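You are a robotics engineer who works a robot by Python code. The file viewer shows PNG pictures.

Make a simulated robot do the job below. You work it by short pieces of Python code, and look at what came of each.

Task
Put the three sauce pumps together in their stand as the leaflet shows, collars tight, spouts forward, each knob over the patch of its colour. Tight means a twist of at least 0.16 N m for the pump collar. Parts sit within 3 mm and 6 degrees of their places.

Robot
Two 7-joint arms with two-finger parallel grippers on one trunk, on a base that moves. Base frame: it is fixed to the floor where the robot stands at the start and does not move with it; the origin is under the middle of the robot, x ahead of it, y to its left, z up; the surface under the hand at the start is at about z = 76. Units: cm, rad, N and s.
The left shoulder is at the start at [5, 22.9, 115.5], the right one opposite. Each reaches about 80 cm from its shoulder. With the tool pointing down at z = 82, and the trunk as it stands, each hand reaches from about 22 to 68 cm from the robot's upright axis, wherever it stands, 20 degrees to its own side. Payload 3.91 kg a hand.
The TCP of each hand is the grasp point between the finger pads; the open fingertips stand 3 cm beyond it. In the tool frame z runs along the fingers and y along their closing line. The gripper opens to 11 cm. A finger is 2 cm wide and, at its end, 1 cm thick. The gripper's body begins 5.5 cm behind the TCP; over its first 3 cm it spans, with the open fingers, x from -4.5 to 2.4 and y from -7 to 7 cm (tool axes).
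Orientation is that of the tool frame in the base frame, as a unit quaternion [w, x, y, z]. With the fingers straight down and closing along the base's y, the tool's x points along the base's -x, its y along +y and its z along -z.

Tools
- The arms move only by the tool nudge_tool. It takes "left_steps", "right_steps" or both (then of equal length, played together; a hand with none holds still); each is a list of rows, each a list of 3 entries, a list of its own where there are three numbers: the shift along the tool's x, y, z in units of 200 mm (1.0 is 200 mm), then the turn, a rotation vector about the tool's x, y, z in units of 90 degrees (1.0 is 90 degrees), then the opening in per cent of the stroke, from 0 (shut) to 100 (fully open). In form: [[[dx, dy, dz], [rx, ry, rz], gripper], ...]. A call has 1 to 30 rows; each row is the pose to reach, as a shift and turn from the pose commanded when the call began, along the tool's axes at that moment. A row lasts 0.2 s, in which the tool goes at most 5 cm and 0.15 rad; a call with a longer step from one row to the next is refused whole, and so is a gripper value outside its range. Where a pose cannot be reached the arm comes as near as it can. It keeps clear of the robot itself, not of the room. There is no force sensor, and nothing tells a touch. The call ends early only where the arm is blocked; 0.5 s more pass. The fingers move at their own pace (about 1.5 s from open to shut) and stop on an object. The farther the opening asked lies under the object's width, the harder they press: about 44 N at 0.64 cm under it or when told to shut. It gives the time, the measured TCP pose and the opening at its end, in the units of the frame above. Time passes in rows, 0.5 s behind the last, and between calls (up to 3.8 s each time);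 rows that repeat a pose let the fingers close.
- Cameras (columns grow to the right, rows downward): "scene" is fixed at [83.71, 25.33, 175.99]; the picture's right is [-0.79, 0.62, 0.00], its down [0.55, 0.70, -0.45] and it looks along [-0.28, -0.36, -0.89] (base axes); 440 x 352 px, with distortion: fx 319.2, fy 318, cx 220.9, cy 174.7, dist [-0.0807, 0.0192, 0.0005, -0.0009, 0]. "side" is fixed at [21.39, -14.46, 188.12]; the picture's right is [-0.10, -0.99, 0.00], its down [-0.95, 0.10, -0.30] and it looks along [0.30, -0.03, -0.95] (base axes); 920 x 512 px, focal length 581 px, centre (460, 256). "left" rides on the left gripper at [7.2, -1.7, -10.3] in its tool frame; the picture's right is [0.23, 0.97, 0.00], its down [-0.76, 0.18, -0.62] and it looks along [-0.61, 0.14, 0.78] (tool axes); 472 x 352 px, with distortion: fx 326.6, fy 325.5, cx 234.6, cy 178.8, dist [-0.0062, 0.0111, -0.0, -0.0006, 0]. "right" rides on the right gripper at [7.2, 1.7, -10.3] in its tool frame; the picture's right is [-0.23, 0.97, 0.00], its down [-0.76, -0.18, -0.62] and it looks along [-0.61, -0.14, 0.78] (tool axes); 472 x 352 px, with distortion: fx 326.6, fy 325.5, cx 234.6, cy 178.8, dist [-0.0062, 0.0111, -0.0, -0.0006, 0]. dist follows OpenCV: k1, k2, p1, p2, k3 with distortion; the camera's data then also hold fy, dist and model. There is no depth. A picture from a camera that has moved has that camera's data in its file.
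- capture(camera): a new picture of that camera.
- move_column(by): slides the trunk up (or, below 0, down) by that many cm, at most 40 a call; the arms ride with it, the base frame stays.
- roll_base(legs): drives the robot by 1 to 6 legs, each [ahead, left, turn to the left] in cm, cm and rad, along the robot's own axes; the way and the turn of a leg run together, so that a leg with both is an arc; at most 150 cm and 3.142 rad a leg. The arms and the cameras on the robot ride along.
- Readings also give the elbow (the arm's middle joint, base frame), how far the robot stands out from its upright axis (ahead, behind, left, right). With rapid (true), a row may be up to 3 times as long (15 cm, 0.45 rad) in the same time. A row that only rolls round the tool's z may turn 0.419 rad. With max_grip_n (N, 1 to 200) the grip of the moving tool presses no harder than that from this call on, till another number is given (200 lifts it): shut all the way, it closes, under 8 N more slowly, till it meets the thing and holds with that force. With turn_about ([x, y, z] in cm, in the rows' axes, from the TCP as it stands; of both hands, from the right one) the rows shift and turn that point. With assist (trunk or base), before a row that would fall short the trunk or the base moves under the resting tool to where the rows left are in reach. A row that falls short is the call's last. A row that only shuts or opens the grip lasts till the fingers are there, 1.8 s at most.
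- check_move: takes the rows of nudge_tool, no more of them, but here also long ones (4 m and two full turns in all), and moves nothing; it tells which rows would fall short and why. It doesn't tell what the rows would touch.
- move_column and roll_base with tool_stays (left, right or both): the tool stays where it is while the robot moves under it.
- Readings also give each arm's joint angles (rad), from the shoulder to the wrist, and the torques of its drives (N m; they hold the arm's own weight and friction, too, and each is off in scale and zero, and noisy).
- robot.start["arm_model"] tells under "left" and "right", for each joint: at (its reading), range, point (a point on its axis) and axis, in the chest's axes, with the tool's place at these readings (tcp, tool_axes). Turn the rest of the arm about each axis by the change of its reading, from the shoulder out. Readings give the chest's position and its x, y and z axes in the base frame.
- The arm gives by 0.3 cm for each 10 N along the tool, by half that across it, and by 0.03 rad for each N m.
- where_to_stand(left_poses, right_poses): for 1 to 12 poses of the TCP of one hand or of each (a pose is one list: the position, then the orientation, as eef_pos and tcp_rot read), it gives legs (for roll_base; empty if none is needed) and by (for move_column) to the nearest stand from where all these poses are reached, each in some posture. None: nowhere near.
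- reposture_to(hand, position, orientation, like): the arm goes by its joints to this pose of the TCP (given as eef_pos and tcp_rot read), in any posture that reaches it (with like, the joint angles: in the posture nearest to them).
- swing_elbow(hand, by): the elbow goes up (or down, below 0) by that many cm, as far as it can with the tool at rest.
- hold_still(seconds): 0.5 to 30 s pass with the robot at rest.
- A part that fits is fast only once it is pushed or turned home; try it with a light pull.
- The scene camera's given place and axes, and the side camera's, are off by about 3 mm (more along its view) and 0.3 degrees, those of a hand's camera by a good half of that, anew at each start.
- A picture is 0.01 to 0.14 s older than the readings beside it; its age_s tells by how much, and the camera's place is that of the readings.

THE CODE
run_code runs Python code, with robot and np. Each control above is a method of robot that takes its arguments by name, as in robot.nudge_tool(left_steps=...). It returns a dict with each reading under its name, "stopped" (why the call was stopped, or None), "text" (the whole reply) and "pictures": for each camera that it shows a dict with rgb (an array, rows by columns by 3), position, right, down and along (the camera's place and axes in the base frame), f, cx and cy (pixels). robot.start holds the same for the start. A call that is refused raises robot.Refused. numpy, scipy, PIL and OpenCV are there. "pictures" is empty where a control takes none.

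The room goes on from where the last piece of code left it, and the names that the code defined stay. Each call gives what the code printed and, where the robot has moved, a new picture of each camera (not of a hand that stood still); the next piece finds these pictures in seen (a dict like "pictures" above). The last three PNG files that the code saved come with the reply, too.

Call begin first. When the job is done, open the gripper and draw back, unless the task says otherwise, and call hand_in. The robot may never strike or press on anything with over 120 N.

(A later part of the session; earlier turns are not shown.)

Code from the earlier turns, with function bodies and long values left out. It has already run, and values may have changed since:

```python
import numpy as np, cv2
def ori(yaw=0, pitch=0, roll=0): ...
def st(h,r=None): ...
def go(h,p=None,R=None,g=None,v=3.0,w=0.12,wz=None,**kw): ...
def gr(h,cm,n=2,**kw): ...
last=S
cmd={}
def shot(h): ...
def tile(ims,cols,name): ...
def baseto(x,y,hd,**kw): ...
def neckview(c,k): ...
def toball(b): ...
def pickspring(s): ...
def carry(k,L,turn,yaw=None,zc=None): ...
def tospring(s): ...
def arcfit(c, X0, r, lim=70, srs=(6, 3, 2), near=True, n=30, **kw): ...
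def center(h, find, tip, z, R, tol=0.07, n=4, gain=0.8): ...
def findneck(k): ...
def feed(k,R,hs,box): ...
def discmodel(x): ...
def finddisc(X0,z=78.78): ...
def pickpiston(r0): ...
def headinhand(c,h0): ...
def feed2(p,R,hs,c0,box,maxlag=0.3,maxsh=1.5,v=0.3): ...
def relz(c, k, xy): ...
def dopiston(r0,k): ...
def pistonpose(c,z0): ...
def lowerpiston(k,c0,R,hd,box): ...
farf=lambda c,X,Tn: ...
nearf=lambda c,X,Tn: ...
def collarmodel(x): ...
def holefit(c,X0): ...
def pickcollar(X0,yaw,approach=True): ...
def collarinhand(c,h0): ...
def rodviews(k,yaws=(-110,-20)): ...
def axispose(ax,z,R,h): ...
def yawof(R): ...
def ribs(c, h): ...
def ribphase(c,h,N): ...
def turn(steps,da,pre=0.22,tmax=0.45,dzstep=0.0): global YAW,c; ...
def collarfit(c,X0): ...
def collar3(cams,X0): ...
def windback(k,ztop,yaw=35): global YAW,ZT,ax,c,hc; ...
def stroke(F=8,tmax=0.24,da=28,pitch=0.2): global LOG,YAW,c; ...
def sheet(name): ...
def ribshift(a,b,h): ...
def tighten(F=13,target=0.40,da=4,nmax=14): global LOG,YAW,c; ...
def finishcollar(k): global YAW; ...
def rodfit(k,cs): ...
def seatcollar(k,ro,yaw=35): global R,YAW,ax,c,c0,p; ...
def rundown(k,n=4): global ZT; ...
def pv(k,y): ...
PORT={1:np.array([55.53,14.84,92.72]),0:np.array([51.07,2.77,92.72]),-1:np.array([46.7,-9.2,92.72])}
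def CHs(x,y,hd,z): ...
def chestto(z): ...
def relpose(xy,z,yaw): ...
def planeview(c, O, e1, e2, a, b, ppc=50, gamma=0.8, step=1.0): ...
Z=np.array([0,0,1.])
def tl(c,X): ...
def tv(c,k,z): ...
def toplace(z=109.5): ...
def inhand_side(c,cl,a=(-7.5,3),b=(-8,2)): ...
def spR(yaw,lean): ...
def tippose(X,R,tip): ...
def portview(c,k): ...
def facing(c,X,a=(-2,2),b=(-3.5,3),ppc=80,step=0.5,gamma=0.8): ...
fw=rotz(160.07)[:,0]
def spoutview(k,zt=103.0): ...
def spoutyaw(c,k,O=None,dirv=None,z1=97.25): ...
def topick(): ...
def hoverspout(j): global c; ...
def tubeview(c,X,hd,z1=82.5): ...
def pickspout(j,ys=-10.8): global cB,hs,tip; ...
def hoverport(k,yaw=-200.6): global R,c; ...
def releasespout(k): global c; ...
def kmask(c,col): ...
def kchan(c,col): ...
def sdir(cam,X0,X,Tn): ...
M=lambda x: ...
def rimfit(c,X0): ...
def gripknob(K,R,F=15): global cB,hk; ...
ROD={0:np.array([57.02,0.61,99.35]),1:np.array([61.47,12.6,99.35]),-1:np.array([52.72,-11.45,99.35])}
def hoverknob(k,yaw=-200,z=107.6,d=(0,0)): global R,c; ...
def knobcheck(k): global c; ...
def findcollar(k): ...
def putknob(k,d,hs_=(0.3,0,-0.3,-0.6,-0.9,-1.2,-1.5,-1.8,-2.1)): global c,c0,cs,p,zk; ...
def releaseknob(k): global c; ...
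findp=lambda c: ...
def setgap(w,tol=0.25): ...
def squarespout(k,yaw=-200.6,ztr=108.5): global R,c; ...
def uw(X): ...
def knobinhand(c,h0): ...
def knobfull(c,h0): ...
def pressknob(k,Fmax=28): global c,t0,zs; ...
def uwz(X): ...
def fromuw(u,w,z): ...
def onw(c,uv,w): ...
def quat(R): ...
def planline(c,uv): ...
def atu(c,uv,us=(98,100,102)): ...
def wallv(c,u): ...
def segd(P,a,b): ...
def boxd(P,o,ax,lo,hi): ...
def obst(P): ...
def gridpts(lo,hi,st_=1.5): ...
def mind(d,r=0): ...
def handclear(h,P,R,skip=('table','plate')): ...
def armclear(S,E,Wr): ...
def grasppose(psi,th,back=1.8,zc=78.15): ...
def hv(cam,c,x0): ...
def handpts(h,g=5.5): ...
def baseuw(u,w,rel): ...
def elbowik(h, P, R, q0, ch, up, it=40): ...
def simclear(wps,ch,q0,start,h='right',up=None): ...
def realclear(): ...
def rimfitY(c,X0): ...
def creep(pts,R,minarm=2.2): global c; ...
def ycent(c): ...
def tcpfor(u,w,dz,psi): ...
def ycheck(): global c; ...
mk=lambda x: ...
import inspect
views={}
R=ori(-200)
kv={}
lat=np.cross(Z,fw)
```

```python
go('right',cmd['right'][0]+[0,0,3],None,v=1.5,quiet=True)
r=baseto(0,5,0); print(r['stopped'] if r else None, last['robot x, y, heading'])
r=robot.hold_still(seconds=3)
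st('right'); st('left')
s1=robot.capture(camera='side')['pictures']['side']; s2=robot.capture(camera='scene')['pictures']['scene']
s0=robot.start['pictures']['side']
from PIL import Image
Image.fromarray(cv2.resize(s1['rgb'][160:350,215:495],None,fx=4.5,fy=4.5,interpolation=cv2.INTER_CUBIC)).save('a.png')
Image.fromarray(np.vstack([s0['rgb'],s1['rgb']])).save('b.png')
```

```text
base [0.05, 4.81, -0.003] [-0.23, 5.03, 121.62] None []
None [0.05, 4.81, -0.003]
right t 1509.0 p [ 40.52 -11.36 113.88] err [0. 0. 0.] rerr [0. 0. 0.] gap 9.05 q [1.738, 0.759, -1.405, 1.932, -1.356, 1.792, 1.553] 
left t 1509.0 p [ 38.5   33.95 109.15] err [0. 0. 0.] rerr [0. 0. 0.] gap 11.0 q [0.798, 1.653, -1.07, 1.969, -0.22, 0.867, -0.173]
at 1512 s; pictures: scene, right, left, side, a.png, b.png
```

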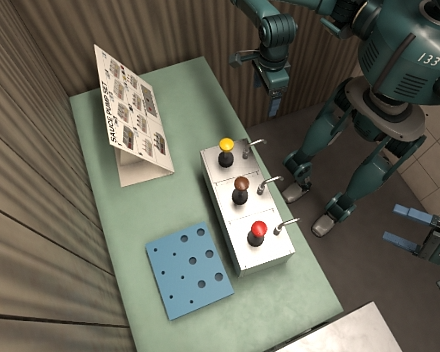

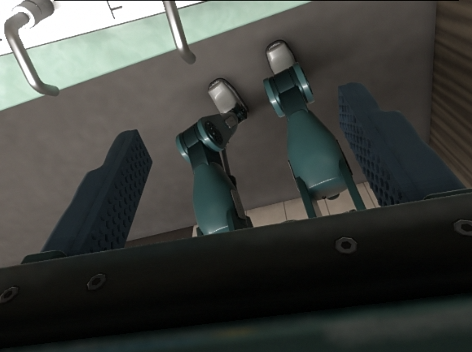

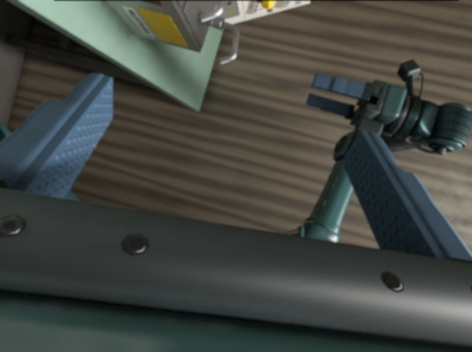

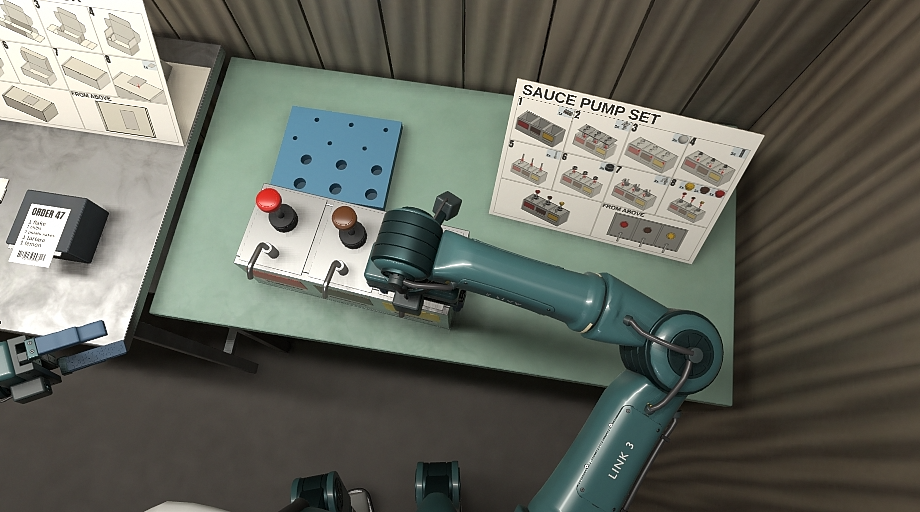

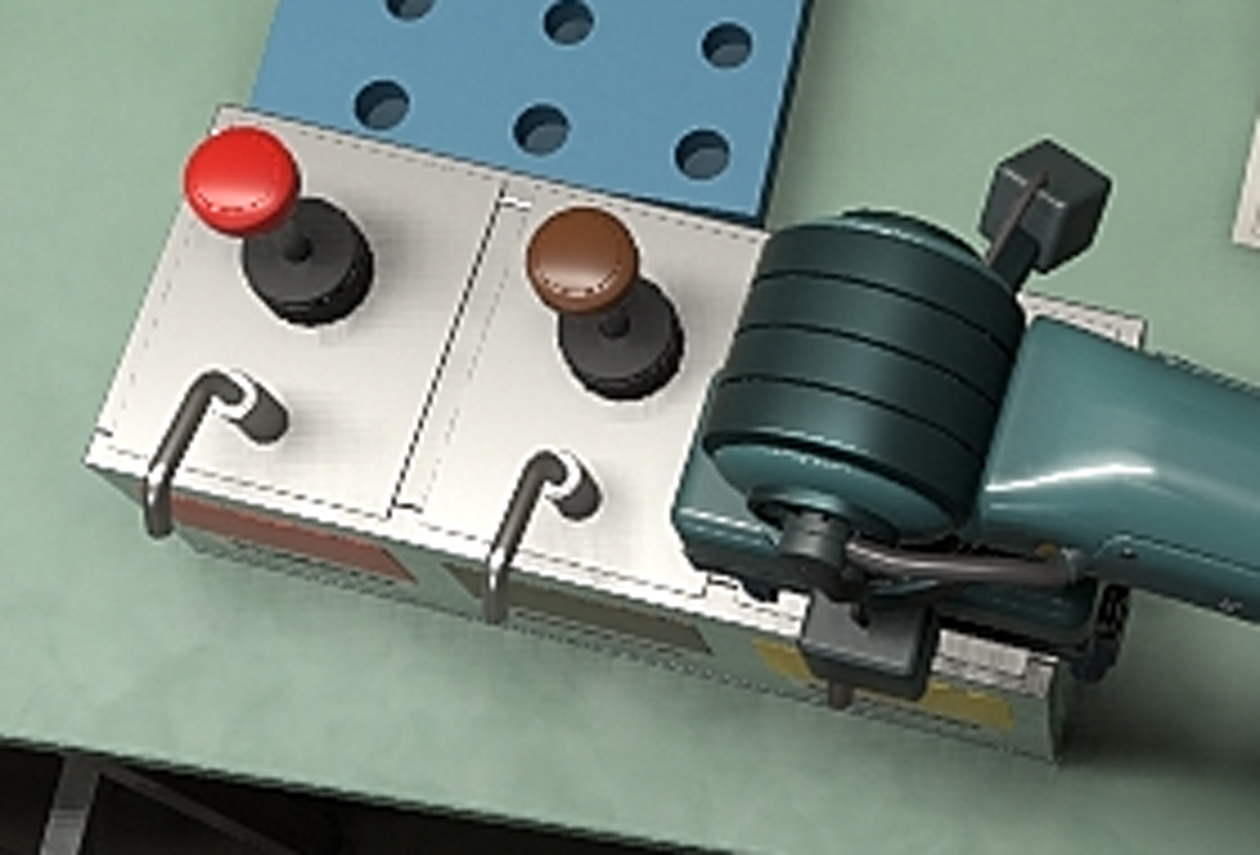

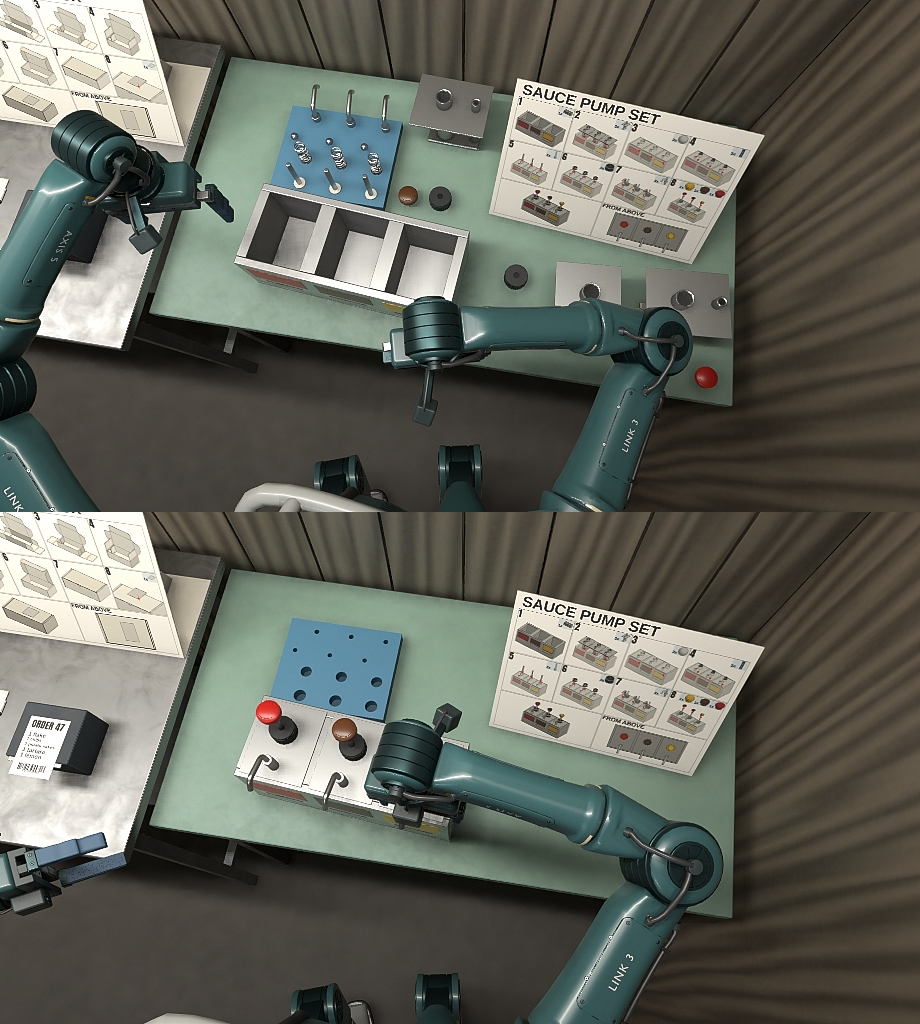

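```python
gr('right',11,n=4,quiet=True)
go('right',cmd['right'][0]+[-5,-3,2],None,v=1.5,quiet=True)
r=robot.hold_still(seconds=2); st('right'); st('left')
```

```text
right t 1515.1 p [ 35.65 -14.18 115.57] err [ 0.13  0.18 -0.31] rerr [0. 0. 0.] gap 10.99 q [1.775, 0.901, -1.346, 2.11, -1.257, 1.834, 1.611] 
left t 1515.1 p [ 38.48  33.94 109.13] err [-0.02 -0.01 -0.02] rerr [0. 0. 0.] gap 11.0 q [0.798, 1.653, -1.07, 1.969, -0.22, 0.867, -0.173]
at 1517 s; pictures: scene, right, side
```

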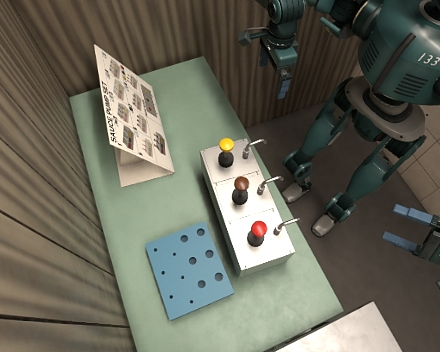

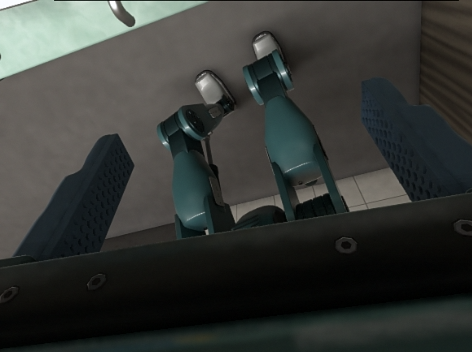

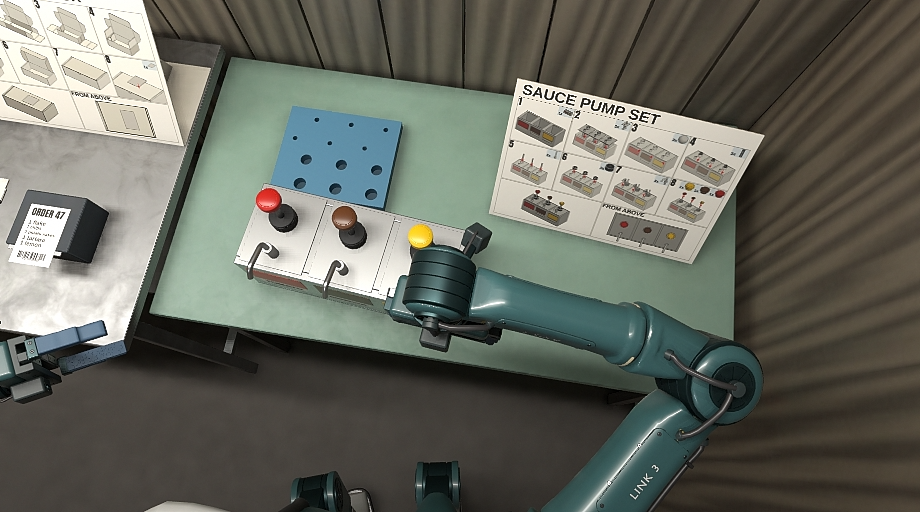

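Request:
hand_in()

```text
Handed in.
```

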